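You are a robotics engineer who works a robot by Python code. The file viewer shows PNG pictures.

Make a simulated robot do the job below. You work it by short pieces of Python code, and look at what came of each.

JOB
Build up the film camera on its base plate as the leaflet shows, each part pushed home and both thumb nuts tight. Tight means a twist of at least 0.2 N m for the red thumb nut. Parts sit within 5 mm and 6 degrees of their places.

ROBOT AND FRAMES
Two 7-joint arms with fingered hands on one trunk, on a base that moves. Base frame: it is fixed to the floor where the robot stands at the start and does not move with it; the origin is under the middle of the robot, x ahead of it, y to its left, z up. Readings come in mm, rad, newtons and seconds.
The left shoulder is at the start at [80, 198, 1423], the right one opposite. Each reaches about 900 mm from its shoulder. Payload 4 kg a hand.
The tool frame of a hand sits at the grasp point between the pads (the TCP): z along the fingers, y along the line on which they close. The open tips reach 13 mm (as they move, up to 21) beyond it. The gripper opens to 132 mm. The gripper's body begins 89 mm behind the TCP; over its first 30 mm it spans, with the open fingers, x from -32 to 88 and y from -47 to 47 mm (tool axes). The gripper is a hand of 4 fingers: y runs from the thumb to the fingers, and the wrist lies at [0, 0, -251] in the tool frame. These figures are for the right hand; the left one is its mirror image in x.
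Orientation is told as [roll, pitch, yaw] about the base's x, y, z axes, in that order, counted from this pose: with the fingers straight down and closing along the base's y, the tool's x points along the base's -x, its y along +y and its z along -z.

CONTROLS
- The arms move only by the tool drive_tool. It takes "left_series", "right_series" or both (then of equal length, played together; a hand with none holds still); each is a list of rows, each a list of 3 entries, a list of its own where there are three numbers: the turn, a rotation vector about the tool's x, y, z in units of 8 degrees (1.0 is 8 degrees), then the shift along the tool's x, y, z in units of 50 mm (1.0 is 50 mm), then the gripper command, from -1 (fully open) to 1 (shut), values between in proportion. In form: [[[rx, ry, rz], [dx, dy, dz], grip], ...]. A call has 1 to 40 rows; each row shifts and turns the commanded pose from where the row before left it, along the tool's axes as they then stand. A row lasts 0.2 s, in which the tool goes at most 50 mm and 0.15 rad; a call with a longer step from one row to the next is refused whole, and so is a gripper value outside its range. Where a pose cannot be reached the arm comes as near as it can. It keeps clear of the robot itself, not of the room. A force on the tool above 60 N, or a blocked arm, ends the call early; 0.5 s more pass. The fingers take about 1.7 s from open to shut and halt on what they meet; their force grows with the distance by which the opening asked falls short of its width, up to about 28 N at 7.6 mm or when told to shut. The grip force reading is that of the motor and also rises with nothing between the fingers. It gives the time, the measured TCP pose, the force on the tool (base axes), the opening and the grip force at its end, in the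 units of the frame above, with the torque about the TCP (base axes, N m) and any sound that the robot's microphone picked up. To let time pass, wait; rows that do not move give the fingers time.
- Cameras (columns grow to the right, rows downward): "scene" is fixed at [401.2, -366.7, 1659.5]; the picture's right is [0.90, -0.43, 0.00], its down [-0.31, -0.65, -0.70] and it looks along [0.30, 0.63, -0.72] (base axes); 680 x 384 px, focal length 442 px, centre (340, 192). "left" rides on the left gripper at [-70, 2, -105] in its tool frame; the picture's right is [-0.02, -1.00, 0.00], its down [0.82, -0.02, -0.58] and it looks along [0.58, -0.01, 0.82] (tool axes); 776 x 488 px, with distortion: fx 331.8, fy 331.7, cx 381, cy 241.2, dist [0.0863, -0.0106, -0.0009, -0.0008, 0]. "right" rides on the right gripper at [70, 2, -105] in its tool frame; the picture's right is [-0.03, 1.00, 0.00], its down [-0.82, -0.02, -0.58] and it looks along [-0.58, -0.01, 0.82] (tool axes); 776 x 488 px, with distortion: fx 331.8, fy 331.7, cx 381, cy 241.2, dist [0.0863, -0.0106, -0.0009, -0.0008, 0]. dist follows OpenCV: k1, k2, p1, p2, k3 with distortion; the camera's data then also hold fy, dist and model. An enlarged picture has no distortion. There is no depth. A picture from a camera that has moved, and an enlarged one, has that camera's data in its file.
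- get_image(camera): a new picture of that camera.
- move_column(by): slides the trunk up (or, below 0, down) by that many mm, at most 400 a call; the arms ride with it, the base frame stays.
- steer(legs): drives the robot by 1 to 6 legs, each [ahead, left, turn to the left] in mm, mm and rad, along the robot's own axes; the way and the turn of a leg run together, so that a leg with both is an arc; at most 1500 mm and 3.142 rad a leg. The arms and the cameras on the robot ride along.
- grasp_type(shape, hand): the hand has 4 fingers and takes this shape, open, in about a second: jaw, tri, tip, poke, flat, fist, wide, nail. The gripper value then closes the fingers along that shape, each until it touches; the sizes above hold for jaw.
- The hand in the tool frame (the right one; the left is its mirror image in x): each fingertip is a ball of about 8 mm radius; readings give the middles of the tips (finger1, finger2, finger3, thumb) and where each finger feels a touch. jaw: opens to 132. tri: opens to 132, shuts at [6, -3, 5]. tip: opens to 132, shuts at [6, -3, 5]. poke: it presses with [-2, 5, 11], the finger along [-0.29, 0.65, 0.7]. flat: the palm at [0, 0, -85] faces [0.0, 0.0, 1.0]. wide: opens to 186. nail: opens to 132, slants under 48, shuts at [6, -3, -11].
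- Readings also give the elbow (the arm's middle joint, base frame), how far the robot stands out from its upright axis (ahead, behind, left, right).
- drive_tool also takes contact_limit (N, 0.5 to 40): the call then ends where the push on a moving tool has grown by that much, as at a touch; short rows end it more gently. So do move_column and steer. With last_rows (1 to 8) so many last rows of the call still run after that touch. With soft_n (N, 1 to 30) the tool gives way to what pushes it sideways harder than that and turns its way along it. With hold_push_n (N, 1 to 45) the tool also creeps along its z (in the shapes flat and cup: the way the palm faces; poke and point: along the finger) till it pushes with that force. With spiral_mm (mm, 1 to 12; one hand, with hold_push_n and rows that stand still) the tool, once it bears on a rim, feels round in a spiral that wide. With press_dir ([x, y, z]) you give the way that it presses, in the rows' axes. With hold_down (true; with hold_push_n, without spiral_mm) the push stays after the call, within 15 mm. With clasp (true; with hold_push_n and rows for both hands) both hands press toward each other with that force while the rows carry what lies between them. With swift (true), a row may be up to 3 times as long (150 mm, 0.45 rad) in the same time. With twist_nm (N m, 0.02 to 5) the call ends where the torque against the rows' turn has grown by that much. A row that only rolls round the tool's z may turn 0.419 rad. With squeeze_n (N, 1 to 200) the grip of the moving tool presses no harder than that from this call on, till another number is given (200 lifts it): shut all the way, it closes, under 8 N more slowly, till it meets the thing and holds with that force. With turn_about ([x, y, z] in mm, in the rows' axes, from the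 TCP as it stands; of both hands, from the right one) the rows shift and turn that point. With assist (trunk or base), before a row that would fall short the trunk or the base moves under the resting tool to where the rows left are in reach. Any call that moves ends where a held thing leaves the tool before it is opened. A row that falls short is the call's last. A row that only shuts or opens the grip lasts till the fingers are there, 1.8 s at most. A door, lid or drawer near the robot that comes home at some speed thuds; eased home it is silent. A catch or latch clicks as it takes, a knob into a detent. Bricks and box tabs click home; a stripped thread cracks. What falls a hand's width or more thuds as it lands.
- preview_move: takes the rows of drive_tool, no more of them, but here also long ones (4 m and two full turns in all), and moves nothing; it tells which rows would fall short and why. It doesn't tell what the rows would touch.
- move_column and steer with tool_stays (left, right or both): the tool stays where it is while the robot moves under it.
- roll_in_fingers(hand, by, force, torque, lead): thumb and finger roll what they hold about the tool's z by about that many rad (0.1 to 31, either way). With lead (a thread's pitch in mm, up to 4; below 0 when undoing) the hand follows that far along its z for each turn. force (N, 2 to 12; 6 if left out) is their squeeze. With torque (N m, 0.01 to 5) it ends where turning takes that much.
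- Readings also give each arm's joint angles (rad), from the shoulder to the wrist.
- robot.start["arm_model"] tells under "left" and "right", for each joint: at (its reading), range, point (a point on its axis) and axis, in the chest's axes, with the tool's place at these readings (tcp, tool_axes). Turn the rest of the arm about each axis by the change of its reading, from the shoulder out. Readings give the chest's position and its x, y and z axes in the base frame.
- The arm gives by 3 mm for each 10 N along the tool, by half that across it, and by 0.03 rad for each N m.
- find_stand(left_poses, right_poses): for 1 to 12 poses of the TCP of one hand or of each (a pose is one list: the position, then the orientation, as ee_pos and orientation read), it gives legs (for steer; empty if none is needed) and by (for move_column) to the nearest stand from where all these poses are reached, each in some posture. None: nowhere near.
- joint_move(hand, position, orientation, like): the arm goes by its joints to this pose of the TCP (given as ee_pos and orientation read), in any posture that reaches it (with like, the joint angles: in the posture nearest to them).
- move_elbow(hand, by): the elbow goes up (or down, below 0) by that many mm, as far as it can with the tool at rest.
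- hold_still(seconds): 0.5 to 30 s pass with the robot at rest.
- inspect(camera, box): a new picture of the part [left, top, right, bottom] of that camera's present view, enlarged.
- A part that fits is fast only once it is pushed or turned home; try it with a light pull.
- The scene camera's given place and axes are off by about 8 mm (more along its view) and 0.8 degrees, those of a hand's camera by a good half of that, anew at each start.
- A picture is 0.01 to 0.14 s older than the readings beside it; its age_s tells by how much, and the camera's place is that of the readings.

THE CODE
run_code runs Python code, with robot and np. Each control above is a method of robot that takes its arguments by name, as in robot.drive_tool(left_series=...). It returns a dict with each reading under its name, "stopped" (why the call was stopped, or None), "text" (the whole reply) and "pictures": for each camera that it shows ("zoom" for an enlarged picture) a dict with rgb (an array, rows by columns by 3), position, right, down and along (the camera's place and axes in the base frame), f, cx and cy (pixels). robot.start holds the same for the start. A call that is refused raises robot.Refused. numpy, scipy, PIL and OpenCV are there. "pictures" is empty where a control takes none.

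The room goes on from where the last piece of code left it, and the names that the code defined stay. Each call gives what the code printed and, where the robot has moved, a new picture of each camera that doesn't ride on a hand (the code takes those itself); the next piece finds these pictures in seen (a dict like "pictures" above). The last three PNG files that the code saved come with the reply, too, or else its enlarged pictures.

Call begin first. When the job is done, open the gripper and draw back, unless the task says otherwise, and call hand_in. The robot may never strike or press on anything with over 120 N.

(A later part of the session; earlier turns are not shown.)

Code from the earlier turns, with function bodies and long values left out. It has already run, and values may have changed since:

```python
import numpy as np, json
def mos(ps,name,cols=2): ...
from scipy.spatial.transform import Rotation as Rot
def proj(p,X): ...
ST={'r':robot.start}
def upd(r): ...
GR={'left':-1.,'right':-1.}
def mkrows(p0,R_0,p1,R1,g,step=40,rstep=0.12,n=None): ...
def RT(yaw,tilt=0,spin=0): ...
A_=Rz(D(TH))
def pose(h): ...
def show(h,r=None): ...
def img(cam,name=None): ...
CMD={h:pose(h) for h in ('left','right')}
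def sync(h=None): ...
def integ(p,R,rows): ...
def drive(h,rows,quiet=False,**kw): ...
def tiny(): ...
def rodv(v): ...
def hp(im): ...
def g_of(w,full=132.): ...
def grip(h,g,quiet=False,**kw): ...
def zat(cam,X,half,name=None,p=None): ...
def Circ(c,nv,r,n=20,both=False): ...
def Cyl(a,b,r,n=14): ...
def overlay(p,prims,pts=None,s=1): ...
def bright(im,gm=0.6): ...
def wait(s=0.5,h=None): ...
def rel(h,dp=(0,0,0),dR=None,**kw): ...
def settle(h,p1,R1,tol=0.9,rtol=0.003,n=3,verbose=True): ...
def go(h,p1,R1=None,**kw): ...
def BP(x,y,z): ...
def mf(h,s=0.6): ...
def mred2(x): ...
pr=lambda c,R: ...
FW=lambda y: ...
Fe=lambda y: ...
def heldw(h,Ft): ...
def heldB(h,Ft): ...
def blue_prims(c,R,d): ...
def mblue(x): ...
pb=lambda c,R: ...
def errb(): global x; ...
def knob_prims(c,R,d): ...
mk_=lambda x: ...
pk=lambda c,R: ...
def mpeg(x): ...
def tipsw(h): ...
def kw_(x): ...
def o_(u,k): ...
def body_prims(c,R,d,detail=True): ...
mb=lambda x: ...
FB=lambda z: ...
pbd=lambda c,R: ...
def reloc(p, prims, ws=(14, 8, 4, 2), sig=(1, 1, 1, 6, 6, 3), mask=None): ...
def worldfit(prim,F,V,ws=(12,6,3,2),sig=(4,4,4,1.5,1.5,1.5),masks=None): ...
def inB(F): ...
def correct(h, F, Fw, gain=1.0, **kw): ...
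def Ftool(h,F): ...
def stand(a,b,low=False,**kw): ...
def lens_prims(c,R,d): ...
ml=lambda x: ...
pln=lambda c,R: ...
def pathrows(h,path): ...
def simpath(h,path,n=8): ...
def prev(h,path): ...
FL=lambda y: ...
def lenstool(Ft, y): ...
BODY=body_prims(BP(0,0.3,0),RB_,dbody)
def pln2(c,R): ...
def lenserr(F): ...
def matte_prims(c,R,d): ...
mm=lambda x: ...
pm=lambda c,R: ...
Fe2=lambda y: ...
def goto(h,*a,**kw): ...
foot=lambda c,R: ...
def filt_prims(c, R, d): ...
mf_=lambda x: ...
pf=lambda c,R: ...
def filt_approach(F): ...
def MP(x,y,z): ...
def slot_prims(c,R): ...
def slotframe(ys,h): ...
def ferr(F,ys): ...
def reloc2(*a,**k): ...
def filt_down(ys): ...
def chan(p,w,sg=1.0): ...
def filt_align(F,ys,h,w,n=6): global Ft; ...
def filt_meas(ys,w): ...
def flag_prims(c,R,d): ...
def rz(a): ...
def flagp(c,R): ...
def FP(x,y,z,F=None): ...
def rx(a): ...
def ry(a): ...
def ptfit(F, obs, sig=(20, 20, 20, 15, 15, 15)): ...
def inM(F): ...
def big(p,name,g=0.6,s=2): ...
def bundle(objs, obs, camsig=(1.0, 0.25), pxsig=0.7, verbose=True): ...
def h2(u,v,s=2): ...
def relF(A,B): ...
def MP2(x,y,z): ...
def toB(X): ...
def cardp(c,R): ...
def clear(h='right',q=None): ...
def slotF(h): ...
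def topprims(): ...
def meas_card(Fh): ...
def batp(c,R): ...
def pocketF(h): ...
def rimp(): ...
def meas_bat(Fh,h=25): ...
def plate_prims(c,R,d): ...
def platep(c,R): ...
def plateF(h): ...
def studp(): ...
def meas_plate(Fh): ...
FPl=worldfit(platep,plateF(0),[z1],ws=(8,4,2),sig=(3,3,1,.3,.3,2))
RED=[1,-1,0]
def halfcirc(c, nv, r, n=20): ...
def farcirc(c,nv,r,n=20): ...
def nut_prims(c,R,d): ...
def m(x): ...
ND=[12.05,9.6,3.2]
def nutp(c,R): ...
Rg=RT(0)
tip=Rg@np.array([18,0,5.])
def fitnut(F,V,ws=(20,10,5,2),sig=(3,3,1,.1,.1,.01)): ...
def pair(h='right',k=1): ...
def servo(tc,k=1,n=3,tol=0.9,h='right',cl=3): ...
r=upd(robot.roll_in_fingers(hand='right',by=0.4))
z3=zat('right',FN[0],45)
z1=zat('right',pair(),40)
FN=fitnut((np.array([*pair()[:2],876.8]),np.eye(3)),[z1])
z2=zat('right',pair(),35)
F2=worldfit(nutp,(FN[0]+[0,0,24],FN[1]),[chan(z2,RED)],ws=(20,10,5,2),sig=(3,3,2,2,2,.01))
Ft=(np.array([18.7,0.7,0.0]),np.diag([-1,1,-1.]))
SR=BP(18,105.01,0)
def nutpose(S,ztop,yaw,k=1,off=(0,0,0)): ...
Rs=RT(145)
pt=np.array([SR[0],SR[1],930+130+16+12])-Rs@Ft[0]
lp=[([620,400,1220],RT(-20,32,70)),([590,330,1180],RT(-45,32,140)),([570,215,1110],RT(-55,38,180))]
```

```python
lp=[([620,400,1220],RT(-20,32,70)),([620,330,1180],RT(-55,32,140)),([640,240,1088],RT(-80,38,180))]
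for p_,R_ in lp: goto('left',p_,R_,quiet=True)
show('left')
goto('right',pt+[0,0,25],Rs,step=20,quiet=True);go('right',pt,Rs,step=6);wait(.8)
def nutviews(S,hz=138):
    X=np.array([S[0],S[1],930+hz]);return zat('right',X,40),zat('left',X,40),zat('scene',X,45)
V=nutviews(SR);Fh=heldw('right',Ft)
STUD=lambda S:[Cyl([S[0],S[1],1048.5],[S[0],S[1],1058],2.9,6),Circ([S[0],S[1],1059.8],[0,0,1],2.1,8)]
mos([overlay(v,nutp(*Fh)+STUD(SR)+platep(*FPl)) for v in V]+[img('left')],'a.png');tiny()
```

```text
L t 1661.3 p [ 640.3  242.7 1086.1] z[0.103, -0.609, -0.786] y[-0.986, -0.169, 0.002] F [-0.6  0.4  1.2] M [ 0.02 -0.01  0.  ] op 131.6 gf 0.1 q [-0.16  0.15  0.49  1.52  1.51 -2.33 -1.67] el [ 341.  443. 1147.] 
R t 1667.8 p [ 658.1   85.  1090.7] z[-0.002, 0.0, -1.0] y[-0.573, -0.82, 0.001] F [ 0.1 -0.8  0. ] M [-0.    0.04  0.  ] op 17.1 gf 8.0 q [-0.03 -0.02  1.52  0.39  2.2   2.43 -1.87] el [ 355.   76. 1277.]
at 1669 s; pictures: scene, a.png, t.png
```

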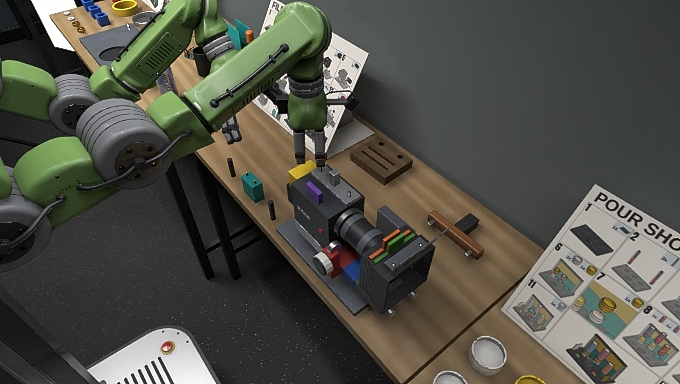

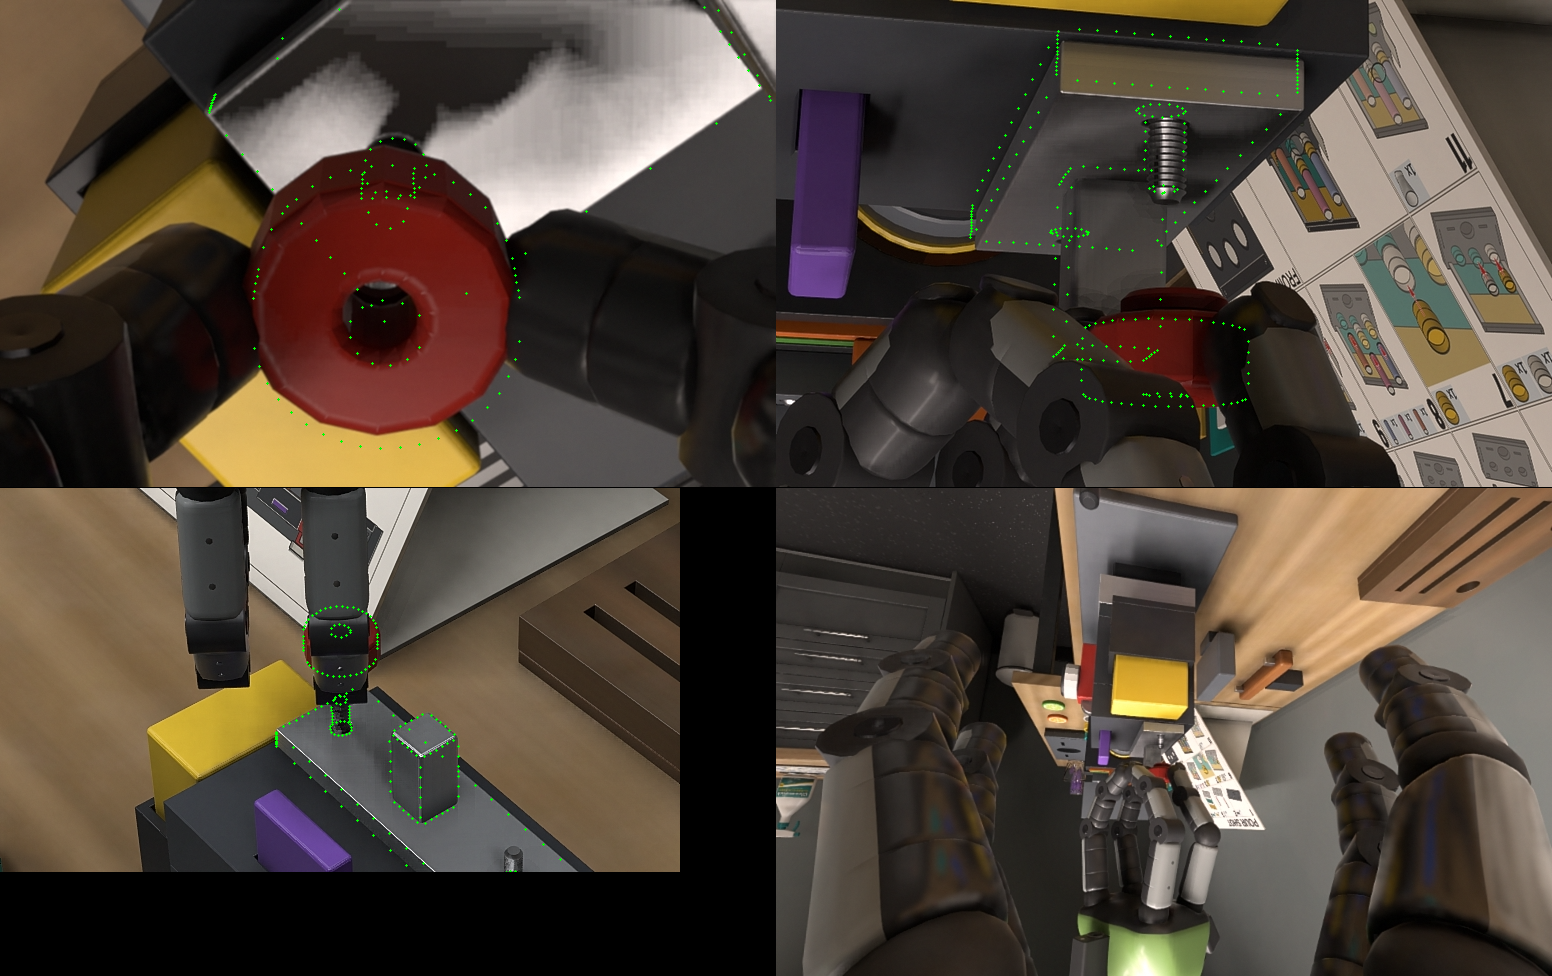

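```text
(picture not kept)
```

```python
def meas_nut(S,Fh,hz=138,name='a.png',boss=(7.4,14.2)):
    V=nutviews(S,hz);fix=platep(*FPl)+STUD(S)
    a=reloc2(V[1],fix,ws=(16,8,4,2),sig=(2,2,2,6,6,3));b=reloc2(V[0],fix[:1]+BODY[:1],ws=(10,5,2));print(a.round(1),b.round(1))
    def pr(c,R): return nutp(c,R)
    F=worldfit(pr,Fh,[chan(V[0],RED)],ws=(24,12,6,3,2),sig=(3,3,1,.1,.1,.01))
    print('nut-stud',(F[0]-[S[0],S[1],1060]).round(1))
    bs=[halfcirc(F[0]-[0,0,boss[1]],np.array([0,0,1.]),boss[0],24),Cyl(F[0]-[0,0,10],F[0]-[0,0,boss[1]],boss[0],4)]
    mos([overlay(V[0],nutp(*F)+fix),overlay(V[1],nutp(*F)+bs+fix),overlay(V[2],nutp(*F)+STUD(S)),bright(V[1]['rgb'])],name);return F
F=meas_nut(SR,heldw('right',Ft));tiny()
```

```text
[-0.6  1.3  3.3  2.5  3.5  1.2] [-0.8  0.4 -0.5 -1.2  1.1 -1.3]
fit [-0.42  0.73 -4.95  0.   -0.   -0.  ] sd [0.13 0.1  0.27 0.1  0.1  0.01] n 47 inl 19
nut-stud [ 0.5  0.4 25.7]
at 1669 s; pictures: a.png, t.png
```

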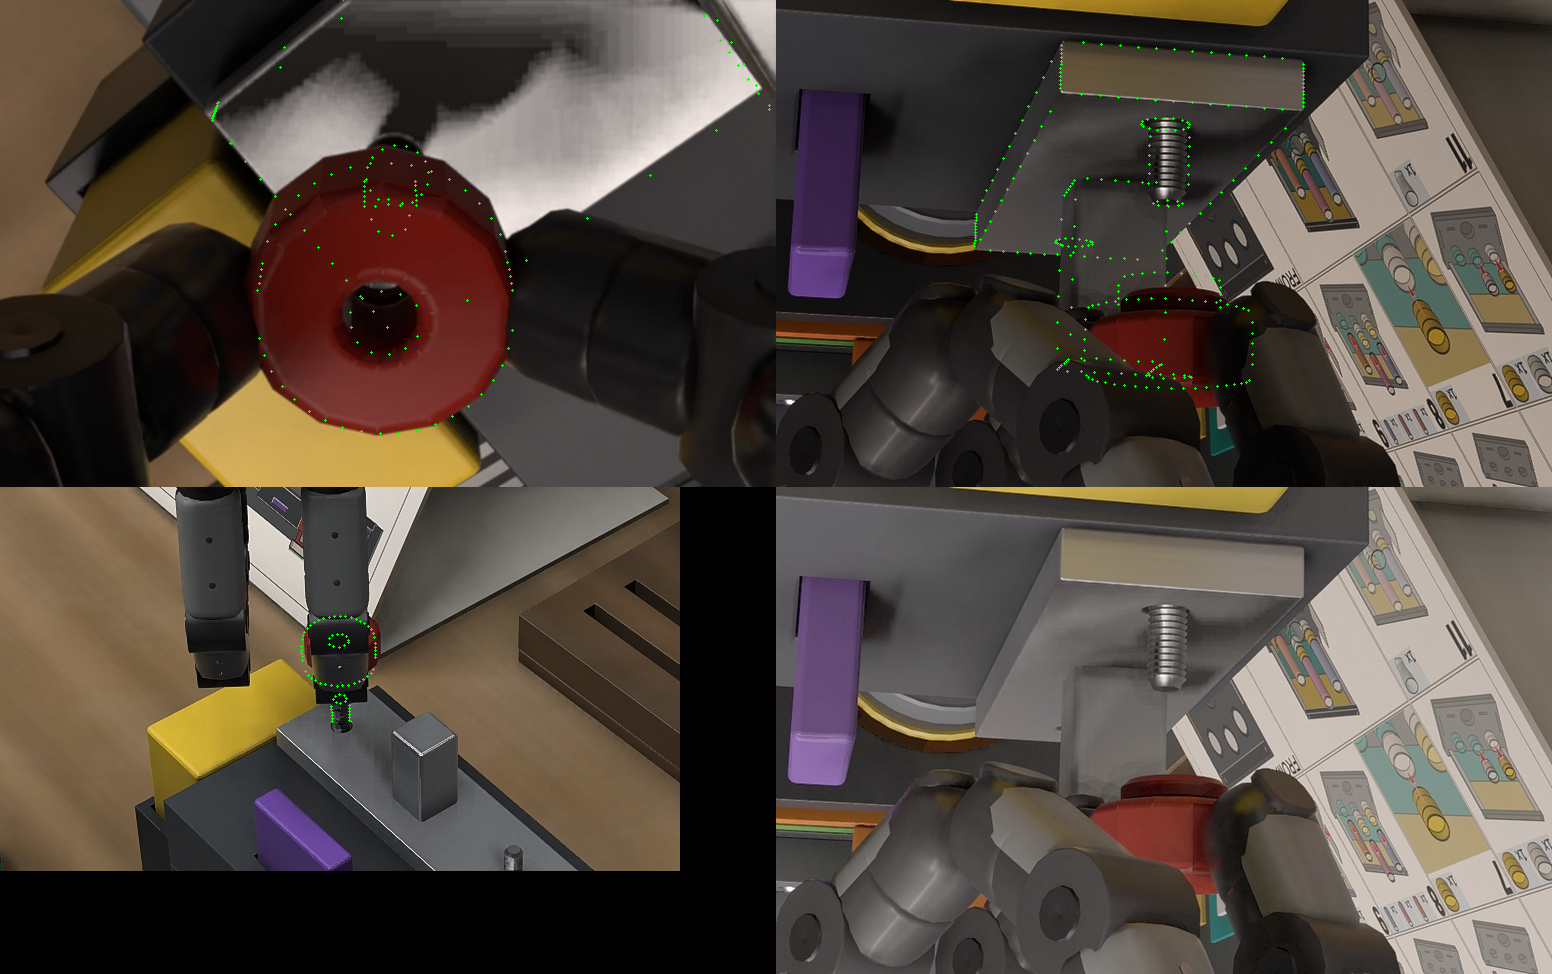

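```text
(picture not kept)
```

```python
rel('right',[-0.6,-0.3,-10],step=3,quiet=True);wait(.5)
za=zat('left',[SR[0],SR[1],1062],25);print(toB(pair()))
r=rel('right',[0,0,-18],step=1,contact_limit=2);wait(.5);print(toB(pair()),mf('right'))
zb=zat('left',[SR[0],SR[1],1062],25);zr=zat('right',[SR[0],SR[1],1070],30)
mos([bright(za['rgb']),bright(zb['rgb']),zr],'a.png');tiny()
```

```text
[ 19.51 104.65 144.16]
R t 1673.5 p [ 657.2   85.2 1067. ] z[-0.002, 0.0, -1.0] y[-0.574, -0.819, 0.001] F [-1.5 -0.2 -0.7] M [-0.02 -0.01 -0.01] op 17.1 gf 7.5 q [-0.04 -0.04  1.46  0.44  2.24  2.38 -1.83] el [ 350.   78. 1267.] STOP stopped in row 13 (right hand): the force on the tool changed by as much as was asked; the commanded pose now lies on the row's line, as far along as the tool got
[ 18.26 105.87 132.36] [-2.46  0.09 -0.41]
at 1675 s; pictures: scene, a.png, t.png
```

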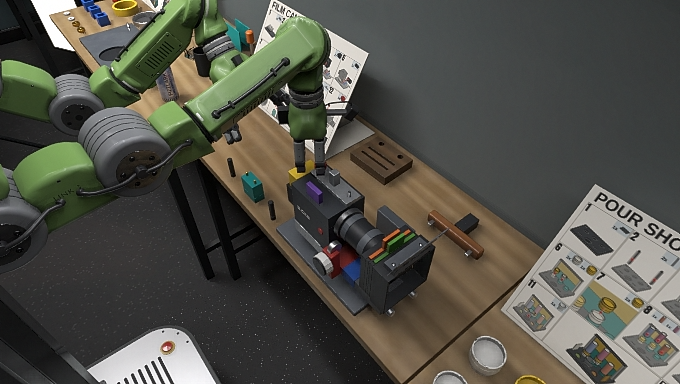

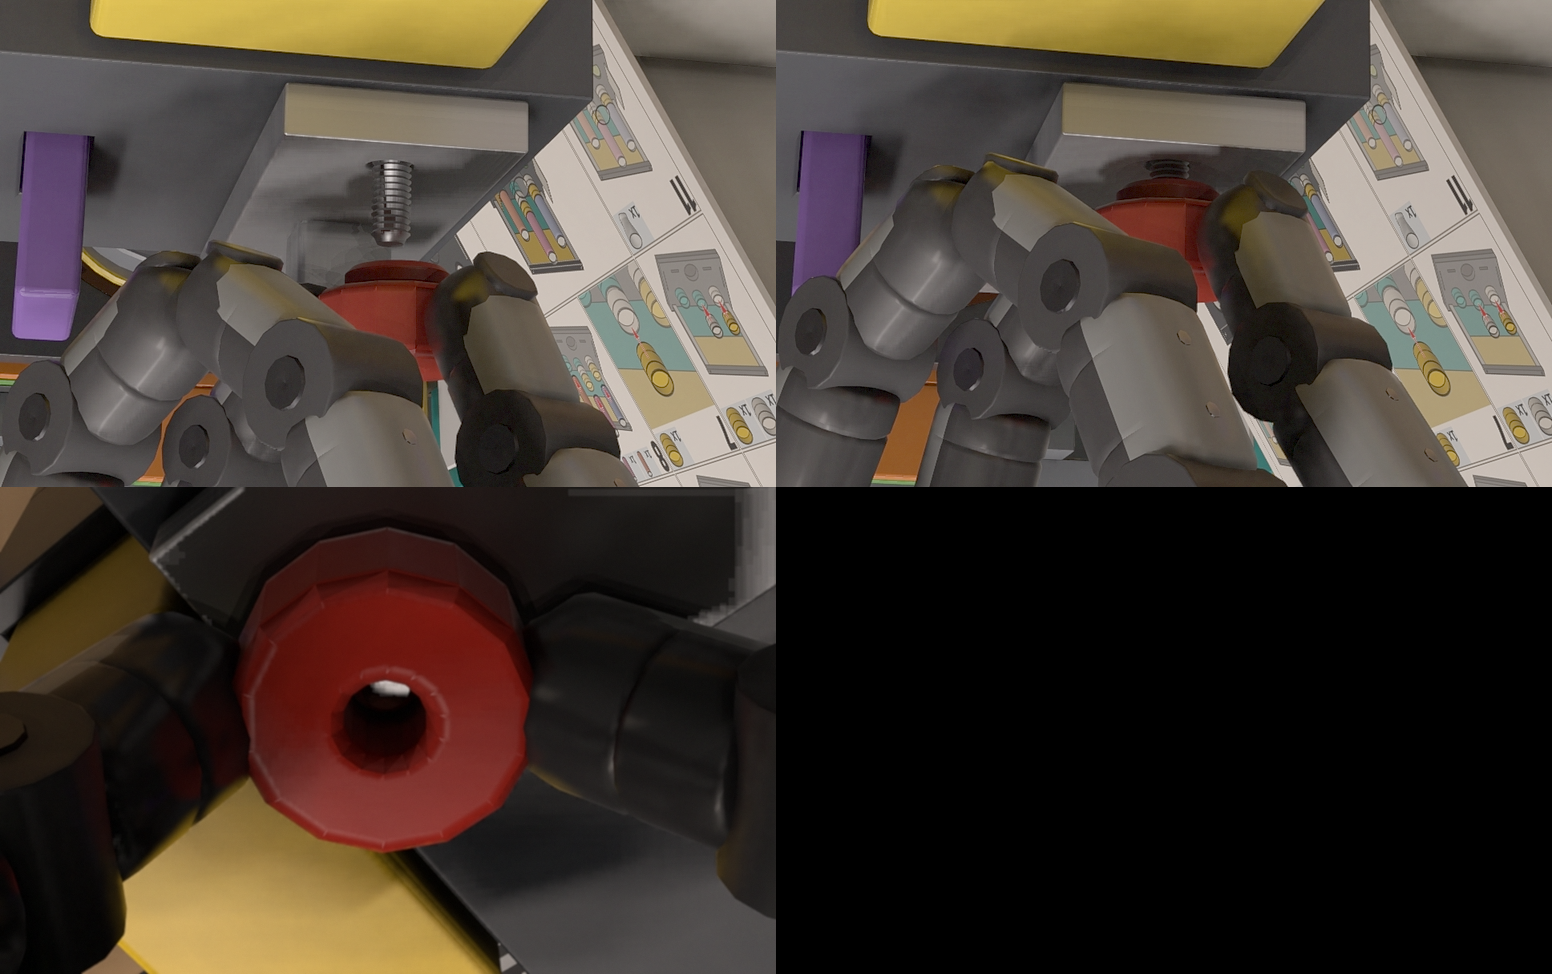

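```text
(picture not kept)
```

```python
rel('right',[-1.2,0,0],quiet=True);print(mf('right'))
r=rel('right',[0,0,-6],step=0.8,contact_limit=2.5);wait(.5);print(toB(pair()),mf('right'))
zb=zat('left',[SR[0],SR[1],1062],25);zr=zat('right',[SR[0],SR[1],1070],30)
mos([bright(zb['rgb']),zr],'a.png');tiny()
```

```text
[-0.67  0.72  0.63]
R t 1677.0 p [ 656.7   85.  1066.9] z[-0.002, 0.0, -1.0] y[-0.573, -0.82, 0.001] F [ 1.   0.4 -0.1] M [ 0.    0.01 -0.03] op 17.2 gf 7.8 q [-0.03 -0.05  1.47  0.44  2.24  2.38 -1.83] el [ 350.   76. 1266.] STOP stopped in row 4 (right hand): the force on the tool changed by as much as was asked; the commanded pose now lies on the row's line, as far along as the tool got
[ 17.71 105.72 132.16] [0.19 0.87 0.27]
at 1678 s; pictures: scene, a.png, t.png
```

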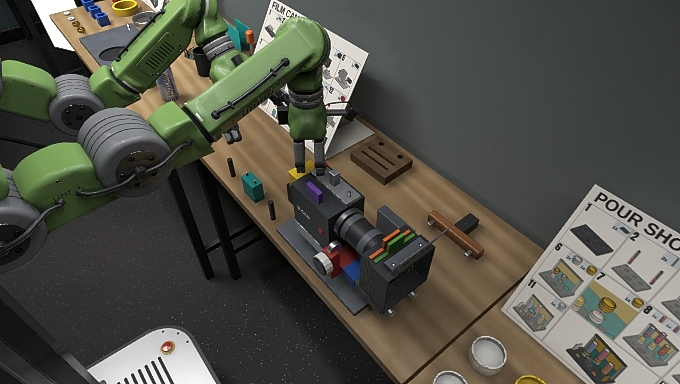

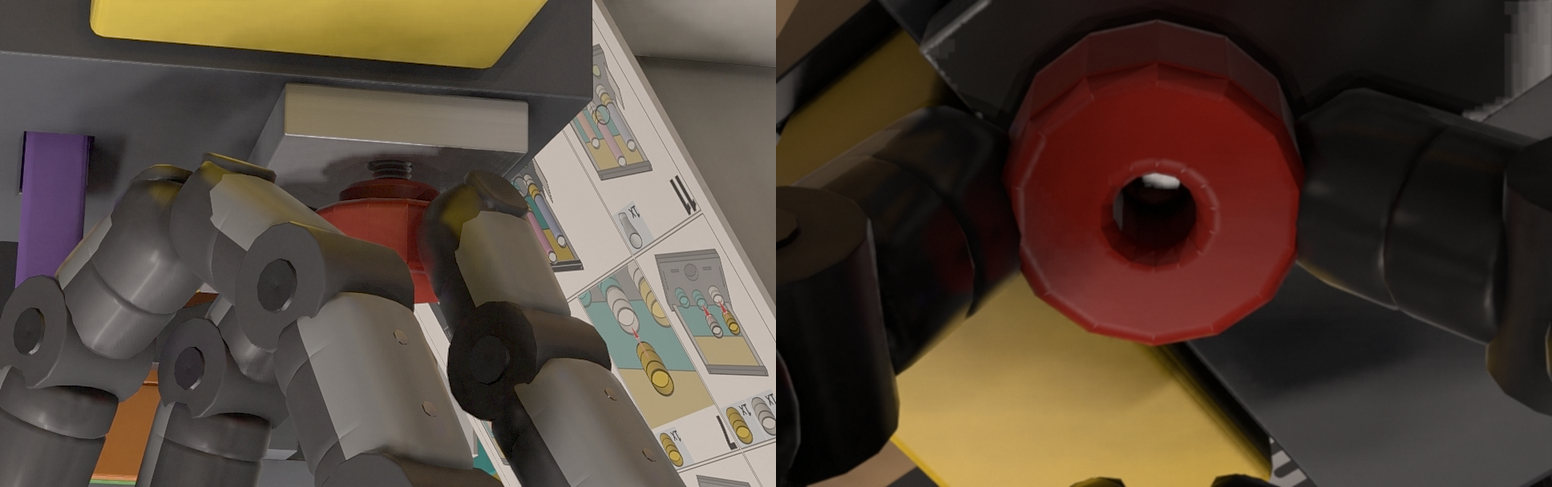

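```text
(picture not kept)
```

```python
def arcrows(h,ang,dz,g,ctr,stepdeg=8.0):
    p,R=CMD[h];n=int(np.ceil(abs(ang)/stepdeg));rows=[];c=p+R@np.array(ctr,float);p0,R0_=p.copy(),R.copy()
    for i in range(1,n+1):
        dR=rz(ang*i/n);p1=c+dR@(p0-c)+[0,0,dz*i/n];rr=mkrows(p,R,p1,dR@R0_,g,step=50,rstep=0.149);rows+=rr;p,R=integ(p,R,rr)
    return rows
def yawnow(h='right'): R=pose(h)[1];return np.degrees(np.arctan2(-R[1,0],-R[0,0]))
def mm(h='right',s=0.6):
    Fs=[];Ms=[]
    for i in range(3):
        wait(.5);Fs.append(A_.T@np.array(ST['r'][h+'_mean force']));Ms.append(A_.T@np.array(ST['r'][h+'_wrist_torque']))
    F=np.mean(Fs,0);M=np.mean(Ms,0);return F,M
def snd(r): return [l for l in r['text'].split('\n') if 'sound' in l or 'heard' in l]
rel('right',[0,0.4,-0.8],quiet=True);print(mf('right'))
r=drive('right',arcrows('right',-105,-0.3,GR['right'],(18.8,0,0)),twist_nm=0.15);print(yawnow(),toB(pair()),mf('right'),snd(r))
zb=zat('left',[SR[0],SR[1],1062],25);zr=zat('right',[SR[0],SR[1],1070],30)
mos([bright(zb['rgb']),zr],'a.png');tiny()
```

```text
[0.42 0.94 2.21]
R t 1682.8 p [ 687.    86.1 1066.3] z[-0.004, -0.001, -1.0] y[-0.638, 0.77, 0.002] F [ 1.  -0.2  2.5] M [-0.08  0.07  0.02] op 15.4 gf 7.4 q [-0.03  0.19  1.02  0.76  2.08  2.6  -0.16] el [ 390.   80. 1231.] 
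39.62777916765347 [ 18.05 105.14 131.53] [0.84 0.98 2.41] []
at 1683 s; pictures: scene, a.png, t.png
```

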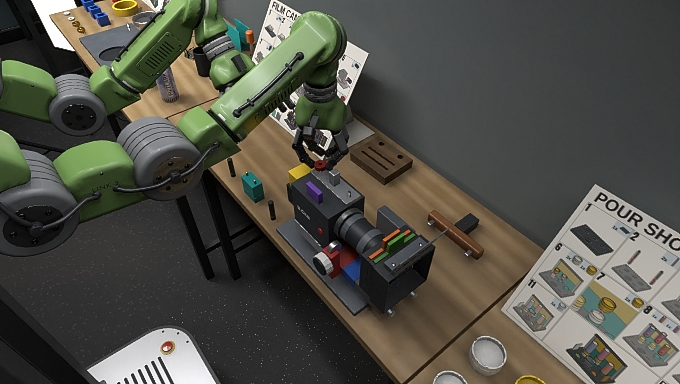

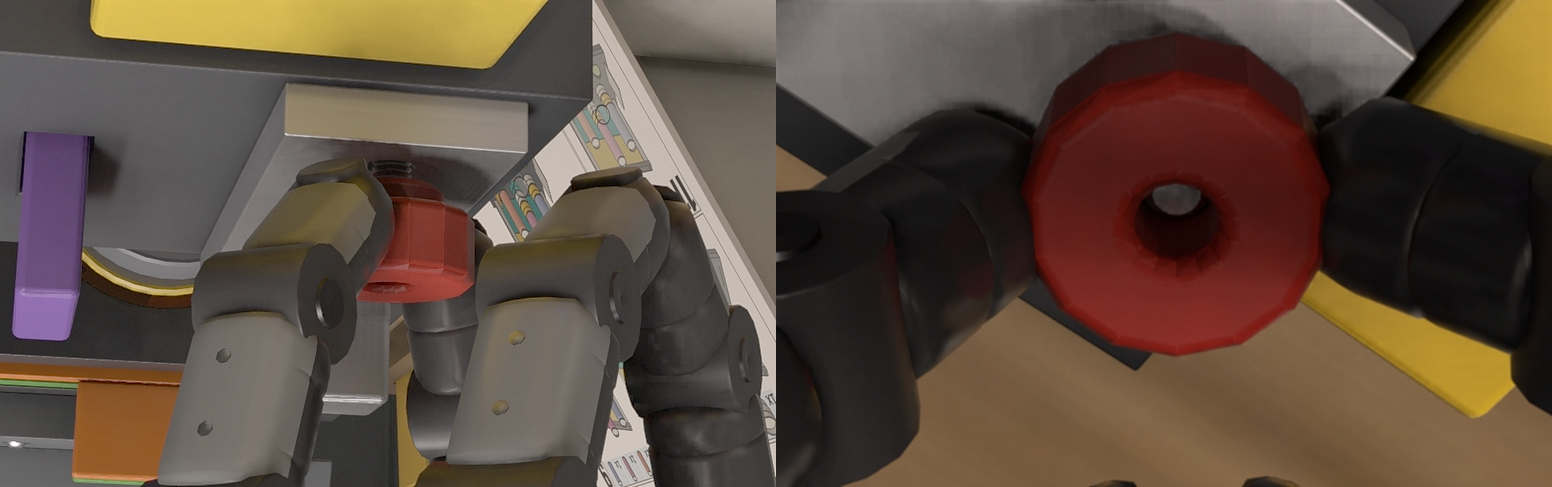

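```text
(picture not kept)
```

```python
def nutgap(S,u0=400,u1=440):
    z=zat('left',[S[0],S[1],1062],25);im=z['rgb'].astype(float);red=(im[...,0]>1.8*im[...,1])&(im[...,0]>1.8*im[...,2])&(im[...,0]>25)
    uc=int(proj(z,[S[0],S[1],1062])[0][0]);col=red[:,uc+5:uc+40];vs=[np.nonzero(c)[0] for c in col.T if c.sum()>20]
    return z,(np.median([v.min() for v in vs]),np.median([v.max() for v in vs])) if vs else None
def stroke(S,ztip,y0=145,y1=40,k=1,sq=8,cmd=14,tw=0.12,dz=-0.35,stepdeg=8.0):
    h='right';ctr=(18.4*k,0,0)
    rel(h,[0,0,0.5],quiet=True,check=False)
    grip(h,g_of(32),quiet=True,squeeze_n=200);wait(.5)
    z,gp=nutgap(S)
    # new commanded pose from the stud
    y=yawnow();rows=arcrows(h,((y0-y+180)%360)-180,0,GR[h],ctr);r=drive(h,rows,quiet=True,contact_limit=4)
    if r['stopped']: raise RuntimeError('return stopped')
    tgt=np.array([S[0],S[1],930+ztip])
    for i in range(4):
        p,R=pose(h);e=tgt-(p+R@np.array([18.4*k,0,5]));w=Rot.from_matrix(RT(y0)@R.T).as_rotvec()
        if np.abs(e).max()<0.8:break
        rel(h,e*0.65,rodv(w*0.6) if np.linalg.norm(w)>0.01 else None,quiet=True,check=False)
    grip(h,g_of(cmd),quiet=True,squeeze_n=sq);f0=mf(h)
    r=drive(h,arcrows(h,y1-y0,dz,GR[h],ctr,stepdeg),quiet=True,twist_nm=tw);f=mf(h);M=A_.T@np.array(ST['r']['right_wrist_torque'])
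    p,R=pose(h);Mn=M+np.cross(p-tgt,f)*1e-3
    print('gap px',gp,'e',e.round(1),'f0',f0.round(1),'yaw %.0f'%yawnow(),'f',f.round(1),'Mz %.3f'%Mn[2],'tip',toB(pair(h,k)).round(1),snd(r),'t',ST['r']['t'])
    return r,z
ims=[]
for i in range(3):
    r,z=stroke(SR,131.5-0.35*i);ims.append(bright(z['rgb']))
    if r['stopped']:break
mos(ims+[zat('right',[SR[0],SR[1],1066],30)],'a.png');tiny()
```

```text
gap px (np.float64(179.0), np.float64(302.0)) e [-0.9 -0.1  0.8] f0 [-0.1 -0.6  0.3] yaw 40 f [-1.2  0.6  0.3] Mz 0.032 tip [ 18.3 105.4 131.2] [] t 1696.6
gap px (np.float64(177.0), np.float64(297.0)) e [-0.2  0.  -0.2] f0 [ 0.6 -0.3 -0. ] yaw 40 f [-1.2 -0.8  0.2] Mz 0.032 tip [ 18.7 105.8 129.8] [] t 1708.5
gap px (np.float64(176.0), np.float64(298.0)) e [ 0.1 -0.  -0.8] f0 [-0.3  0.7  0.1] yaw 40 f [-0.9  1.1  0.5] Mz 0.005 tip [ 17.2 105.7 132.6] [] t 1721.2
at 1721 s; pictures: scene, a.png, t.png
```

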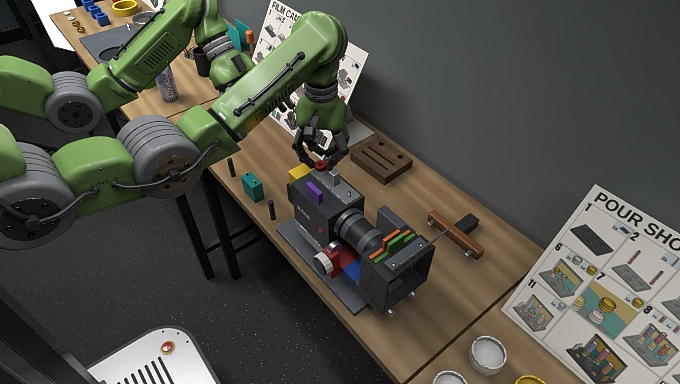

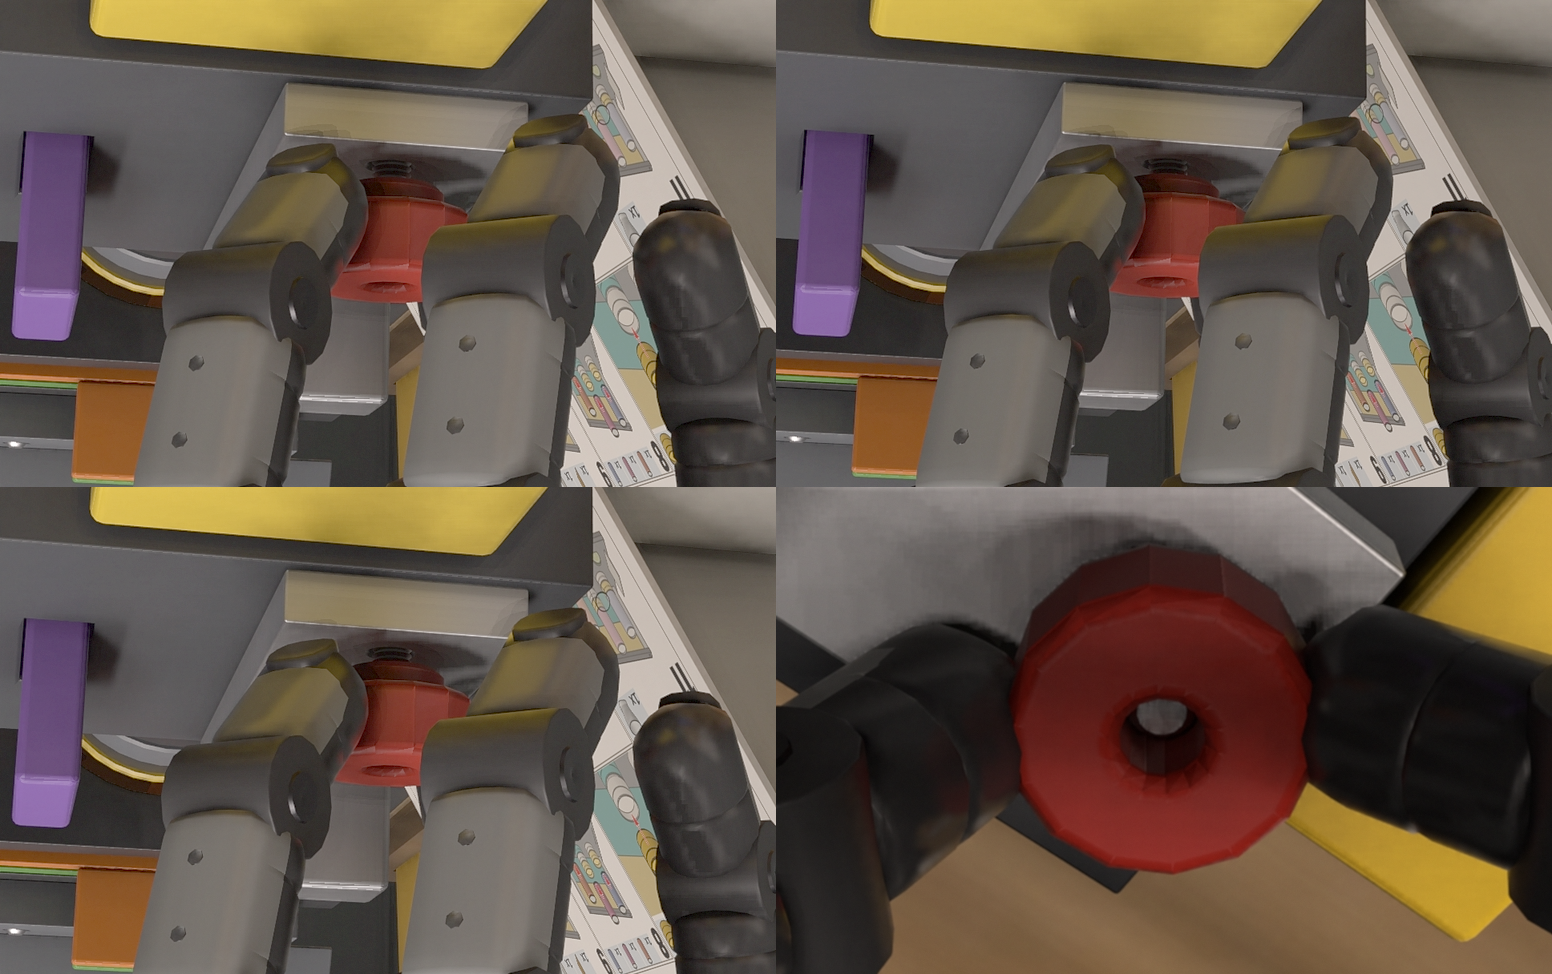

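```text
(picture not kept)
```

```python
ims=[];zt=130.4
for i in range(8):
    r,z=stroke(SR,zt,dz=-0.3);ims.append(bright(z['rgb'])[100:330,220:560]);zt-=0.29
    if r['stopped']:break
mos(ims,'a.png',4);tiny()
```

```text
gap px (np.float64(175.0), np.float64(296.0)) e [ 0.8 -0.9 -0.6] f0 [-0.  -0.1  0.7] yaw 40 f [-3.6  0.1 -0.2] Mz 0.021 tip [ 17.5 104.9 130.6] [] t 1735.0
gap px (np.float64(174.0), np.float64(293.0)) e [ 0.   0.3 -0.3] f0 [0.1 0.  0.1] yaw 40 f [-2.5 -0.4  0.2] Mz 0.023 tip [ 17.1 104.9 129.2] [] t 1749.1
gap px (np.float64(172.0), np.float64(290.0)) e [-0.1 -0.4  0.5] f0 [ 0.1 -0.5 -0. ] yaw 40 f [-1.4  1.3 -0.1] Mz 0.015 tip [ 18.5 105.3 129. ] [] t 1761.7
gap px (np.float64(171.0), np.float64(288.0)) e [ 0.4 -2.3  0.6] f0 [0.1 0.4 0.2] yaw 40 f [-1.3  2.4 -0. ] Mz -0.031 tip [ 18.7 105.  131.5] [] t 1774.8
gap px (np.float64(169.0), np.float64(287.0)) e [ 0.1 -0.7  0.5] f0 [-0.3 -0.8  0.1] yaw 40 f [-2.5 -1.2 -0. ] Mz 0.034 tip [ 19.  106.6 128.8] [] t 1787.3
gap px (np.float64(180.0), np.float64(285.0)) e [-1.6  0.1  0.6] f0 [-1.4 -0.5  0.1] yaw 40 f [ 4.4  0.8 -0.1] Mz 0.006 tip [ 18.7 105.7 129.7] [] t 1800.2
gap px (np.float64(158.0), np.float64(249.0)) e [-0.1  0.5 -0.4] f0 [ 0.6  0.5 -0.3] yaw 40 f [-0.6  1.   0.2] Mz 0.019 tip [ 17.2 105.  128.3] [] t 1813.7
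gap px (np.float64(168.5), np.float64(274.0)) e [-0.7 -0.6  1. ] f0 [0.4 0.  0. ] yaw 40 f [-1.9  0.9 -0.2] Mz 0.011 tip [ 17.1 104.9 127.8] [] t 1828.3
at 1828 s; pictures: scene, a.png, t.png
```

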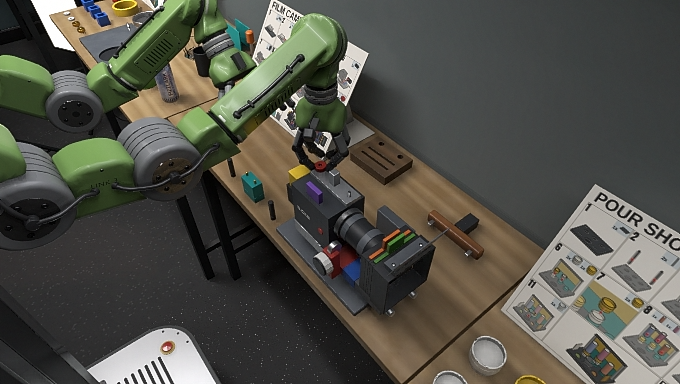

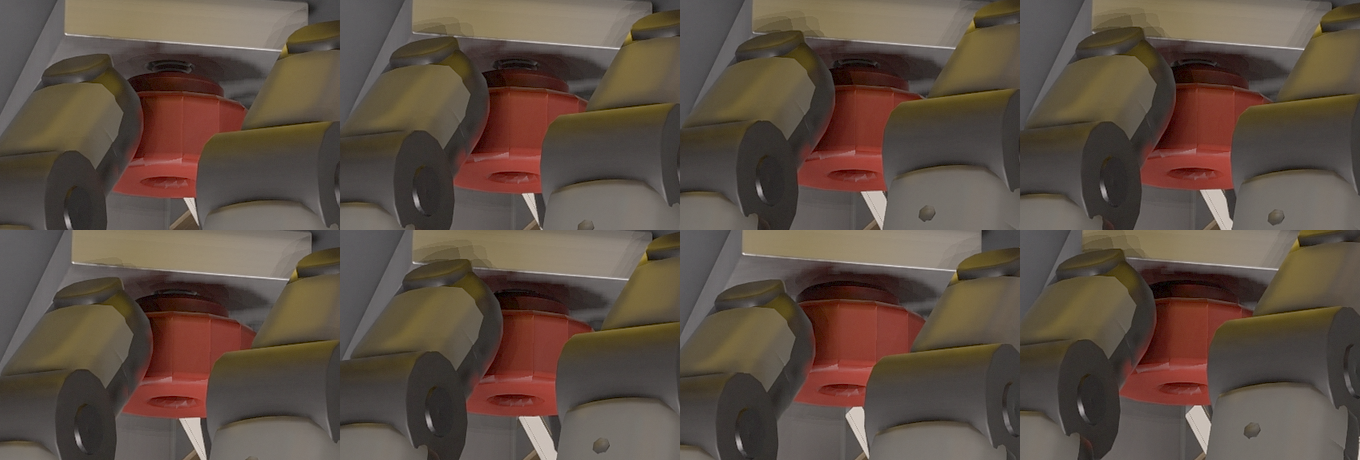

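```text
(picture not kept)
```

```python
ims=[]
for i in range(7):
    r,z=stroke(SR,128.2,dz=-0.2,stepdeg=6,tw=0.13);ims.append(bright(z['rgb'])[100:330,220:560])
    if r['stopped']:break
F,M=mm();p=pose('right')[0];print(F,M,(M+np.cross(p-[SR[0],SR[1],1058],F)*1e-3))
ims.append(bright(nutgap(SR)[0]['rgb'])[100:330,220:560])
mos(ims,'a.png',4);tiny()
```

```text
gap px (np.float64(167.0), np.float64(219.0)) e [-0.1 -0.6  1. ] f0 [-0.4  0.6  0.1] yaw 40 f [-0.3  1.1  0.4] Mz -0.020 tip [ 19.  105.1 129.7] [] t 1842.4
gap px (np.float64(165.0), np.float64(271.0)) e [ 0.3 -0.2  0.6] f0 [-0.6  0.2  0.4] yaw 40 f [ 1.3  0.5 -0.3] Mz 0.032 tip [ 19.7 105.4 126.2] [] t 1856.0
gap px (np.float64(164.0), np.float64(270.0)) e [-0.3  0.7 -0.7] f0 [ 1.2  1.3 -0.1] yaw 40 f [-0.2 -1.1 -0.2] Mz 0.045 tip [ 18.3 106.  127.8] [] t 1868.8
R t 1881.5 p [ 672.3   92.4 1065.3] z[0.002, -0.002, -1.0] y[-0.999, -0.045, -0.002] F [-0.3  1.3 -1.4] M [-0.   -0.01  0.13] op 16.0 gf 8.3 q [-0.04  0.06  1.19  0.66  2.18  2.46 -0.96] el [ 371.   84. 1247.] STOP stopped in row 10 (right hand): the torque grew by the amount asked; the commanded pose is now the measured one
gap px (np.float64(162.0), np.float64(268.0)) e [ 0.4  0.1 -0.3] f0 [ 0.6  0.6 -0.1] yaw 92 f [ 0.   0.3 -1.3] Mz 0.109 tip [ 18.6 105.2 130. ] [] t 1882.1
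[ 0.16  0.63 -0.47] [0.03 0.03 0.13] [0.01 0.03 0.12]
at 1884 s; pictures: scene, a.png, t.png
```

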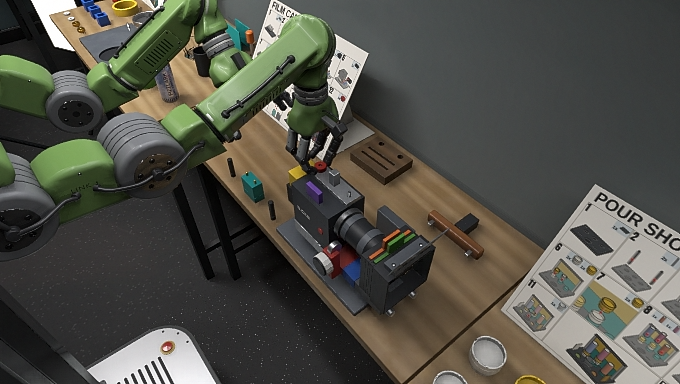

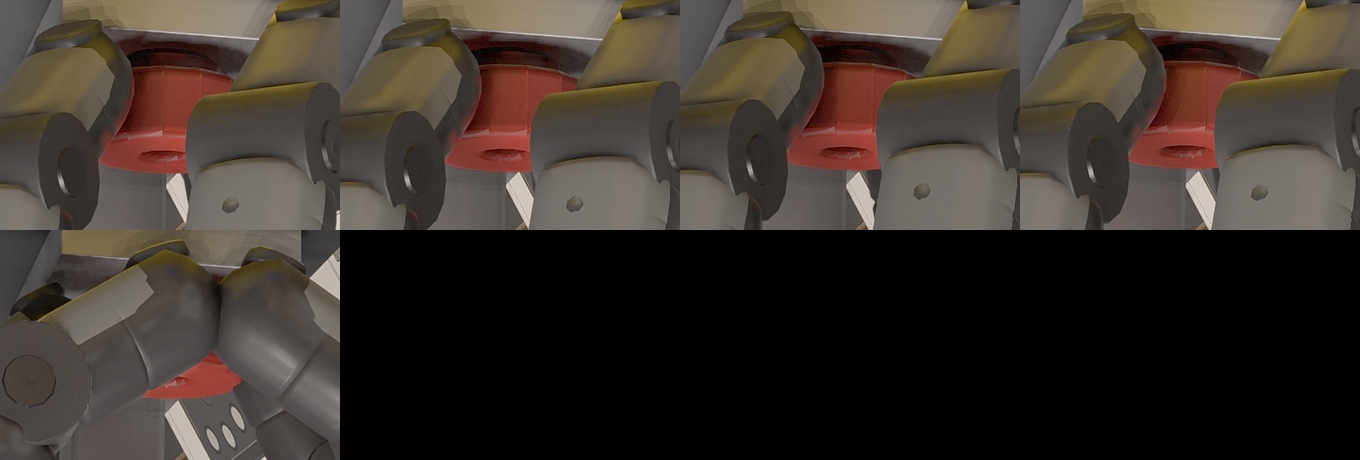

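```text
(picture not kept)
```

```python
def torque_about(S,h='right'):
    F,M=mm(h);p=pose(h)[0];return F,(M+np.cross(p-[S[0],S[1],1058],F)*1e-3)[2]
def regrip(S,ztip,y0,k=1,sq=16):
    h='right';ctr=(18.4*k,0,0)
    grip(h,g_of(32),quiet=True,squeeze_n=200);wait(.5);sync(h)
    y=yawnow();d=((y0-y+180)%360)-180
    if abs(d)>1: r=drive(h,arcrows(h,d,0,GR[h],ctr),quiet=True,contact_limit=4)
    tgt=np.array([S[0],S[1],930+ztip])
    for i in range(5):
        p,R=pose(h);e=tgt-(p+R@np.array([18.4*k,0,5]))
        if np.abs(e).max()<0.7:break
        rel(h,e*0.6,quiet=True,check=False)
    grip(h,g_of(14),quiet=True,squeeze_n=8);grip(h,1,quiet=True,squeeze_n=sq);wait(.5)
    print('regrip e',e.round(1),'tips',toB(pair(h,k)).round(1),ST['r']['right_touch'],'gf',ST['r']['right_grasp_force'],torque_about(S))
def tighten(S,k=1,goal=0.32,maxdeg=60,d=4):
    tot=0;best=0
    while tot<maxdeg:
        r=drive('right',arcrows('right',-d,0,GR['right'],(18.4*k,0,0),2),quiet=True);tot+=d
        F,Mz=torque_about(S);best=max(best,Mz);print('yaw %.1f'%yawnow(),'F',F.round(1),'Mz %.3f'%Mz,'tipz %.1f'%toB(pair('right',k))[2],snd(r))
        if Mz>=goal or r['stopped'] or (best>0.12 and Mz<best*0.6):break
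    return best
regrip(SR,127.3,125,sq=16)
za=zat('right',[SR[0],SR[1],1062],30)
tighten(SR,maxdeg=40)
zb=zat('right',[SR[0],SR[1],1062],30);mos([za,zb],'a.png');tiny()
```

```text
regrip e [ 0.1  0.6 -1.3] tips [ 18.7 104.2 126. ] [[18.3, 11.8, 4.7], None, None, [17.9, -13.2, 4.5]] gf 16.2 (array([ 0.95,  0.44, -0.14]), np.float64(-0.021091620314423985))
yaw 121.2 F [ 1.6  0.6 -0.2] Mz -0.035 tipz 126.0 []
yaw 117.1 F [ 3.2 -0.5  0.6] Mz 0.010 tipz 127.4 []
yaw 113.3 F [ 2.3 -1.2  0.1] Mz 0.038 tipz 126.6 []
yaw 109.6 F [ 0.7  0.5 -0. ] Mz 0.098 tipz 127.5 []
yaw 105.6 F [ 1.7  0.7 -0.2] Mz 0.102 tipz 127.8 []
yaw 101.1 F [0.4 0.6 0.1] Mz 0.084 tipz 127.4 []
yaw 97.5 F [1.1 0.9 0.1] Mz 0.132 tipz 128.3 []
yaw 93.4 F [0.5 0.3 0.2] Mz 0.140 tipz 127.7 []
yaw 89.2 F [ 0.5  1.3 -0.2] Mz 0.170 tipz 127.0 []
yaw 85.5 F [ 1.3  1.2 -0.1] Mz 0.186 tipz 128.0 []
at 1918 s; pictures: scene, a.png, t.png
```

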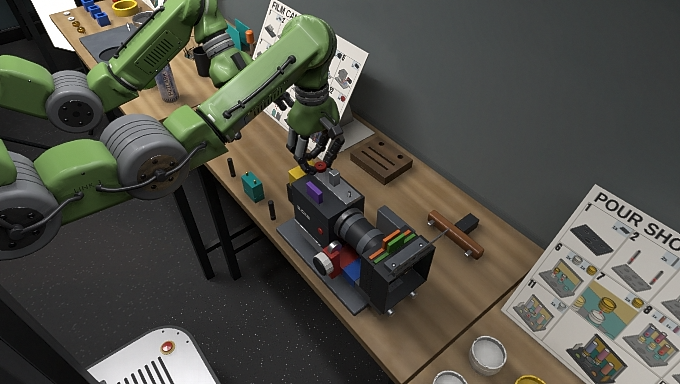

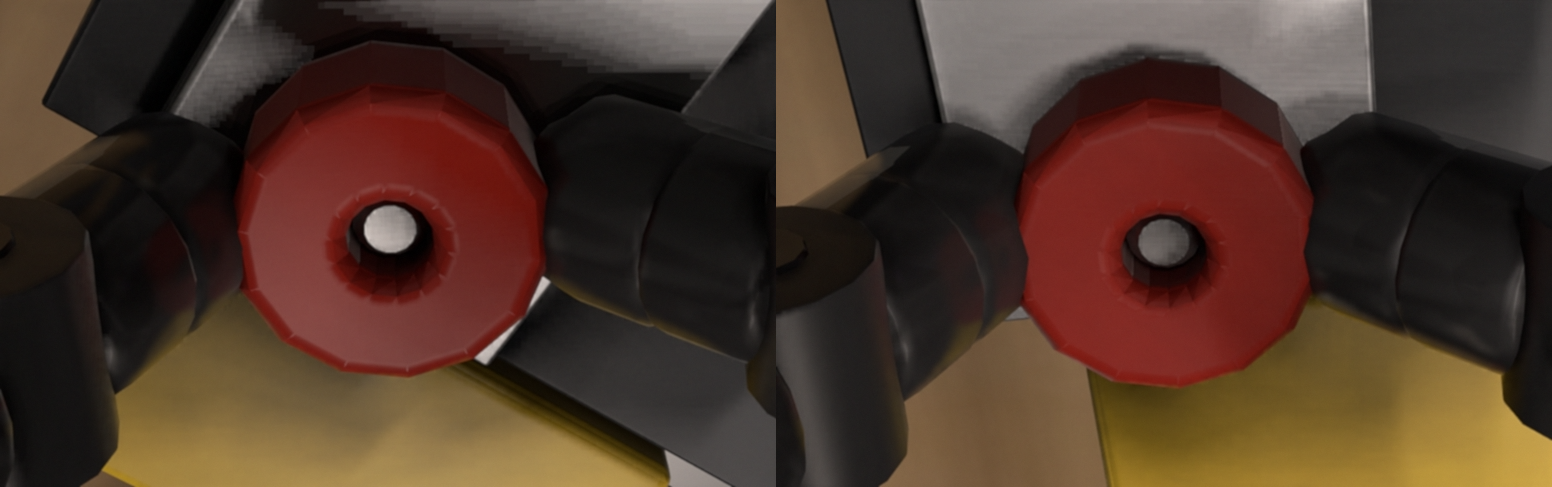

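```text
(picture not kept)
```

```python
ims=[]
for i in range(9):
    b=tighten(SR,maxdeg=4);ims.append(zat('right',[SR[0],SR[1],1062],30)['rgb'][20:420,190:590])
    if b>0.31:break
mos(ims,'a.png',4);tiny()
```

```text
yaw 81.8 F [ 2.4  0.6 -0.2] Mz 0.179 tipz 127.8 []
yaw 77.6 F [ 2.5  0.4 -0.1] Mz 0.181 tipz 127.4 []
yaw 73.5 F [ 1.9 -0.5  0.4] Mz 0.156 tipz 126.0 []
yaw 69.3 F [ 3.5 -0.4  0.1] Mz 0.220 tipz 127.9 []
yaw 65.6 F [ 2.7 -0.   1.3] Mz 0.222 tipz 126.1 []
yaw 61.6 F [ 3.8 -0.9  2.3] Mz 0.238 tipz 126.5 []
yaw 57.5 F [ 4.5 -1.   0.5] Mz 0.215 tipz 128.0 []
yaw 53.6 F [ 3.1 -0.6  2.1] Mz 0.265 tipz 127.1 []
yaw 49.6 F [ 4.8 -1.1  0.3] Mz 0.213 tipz 128.6 []
at 1940 s; pictures: scene, a.png, t.png
```

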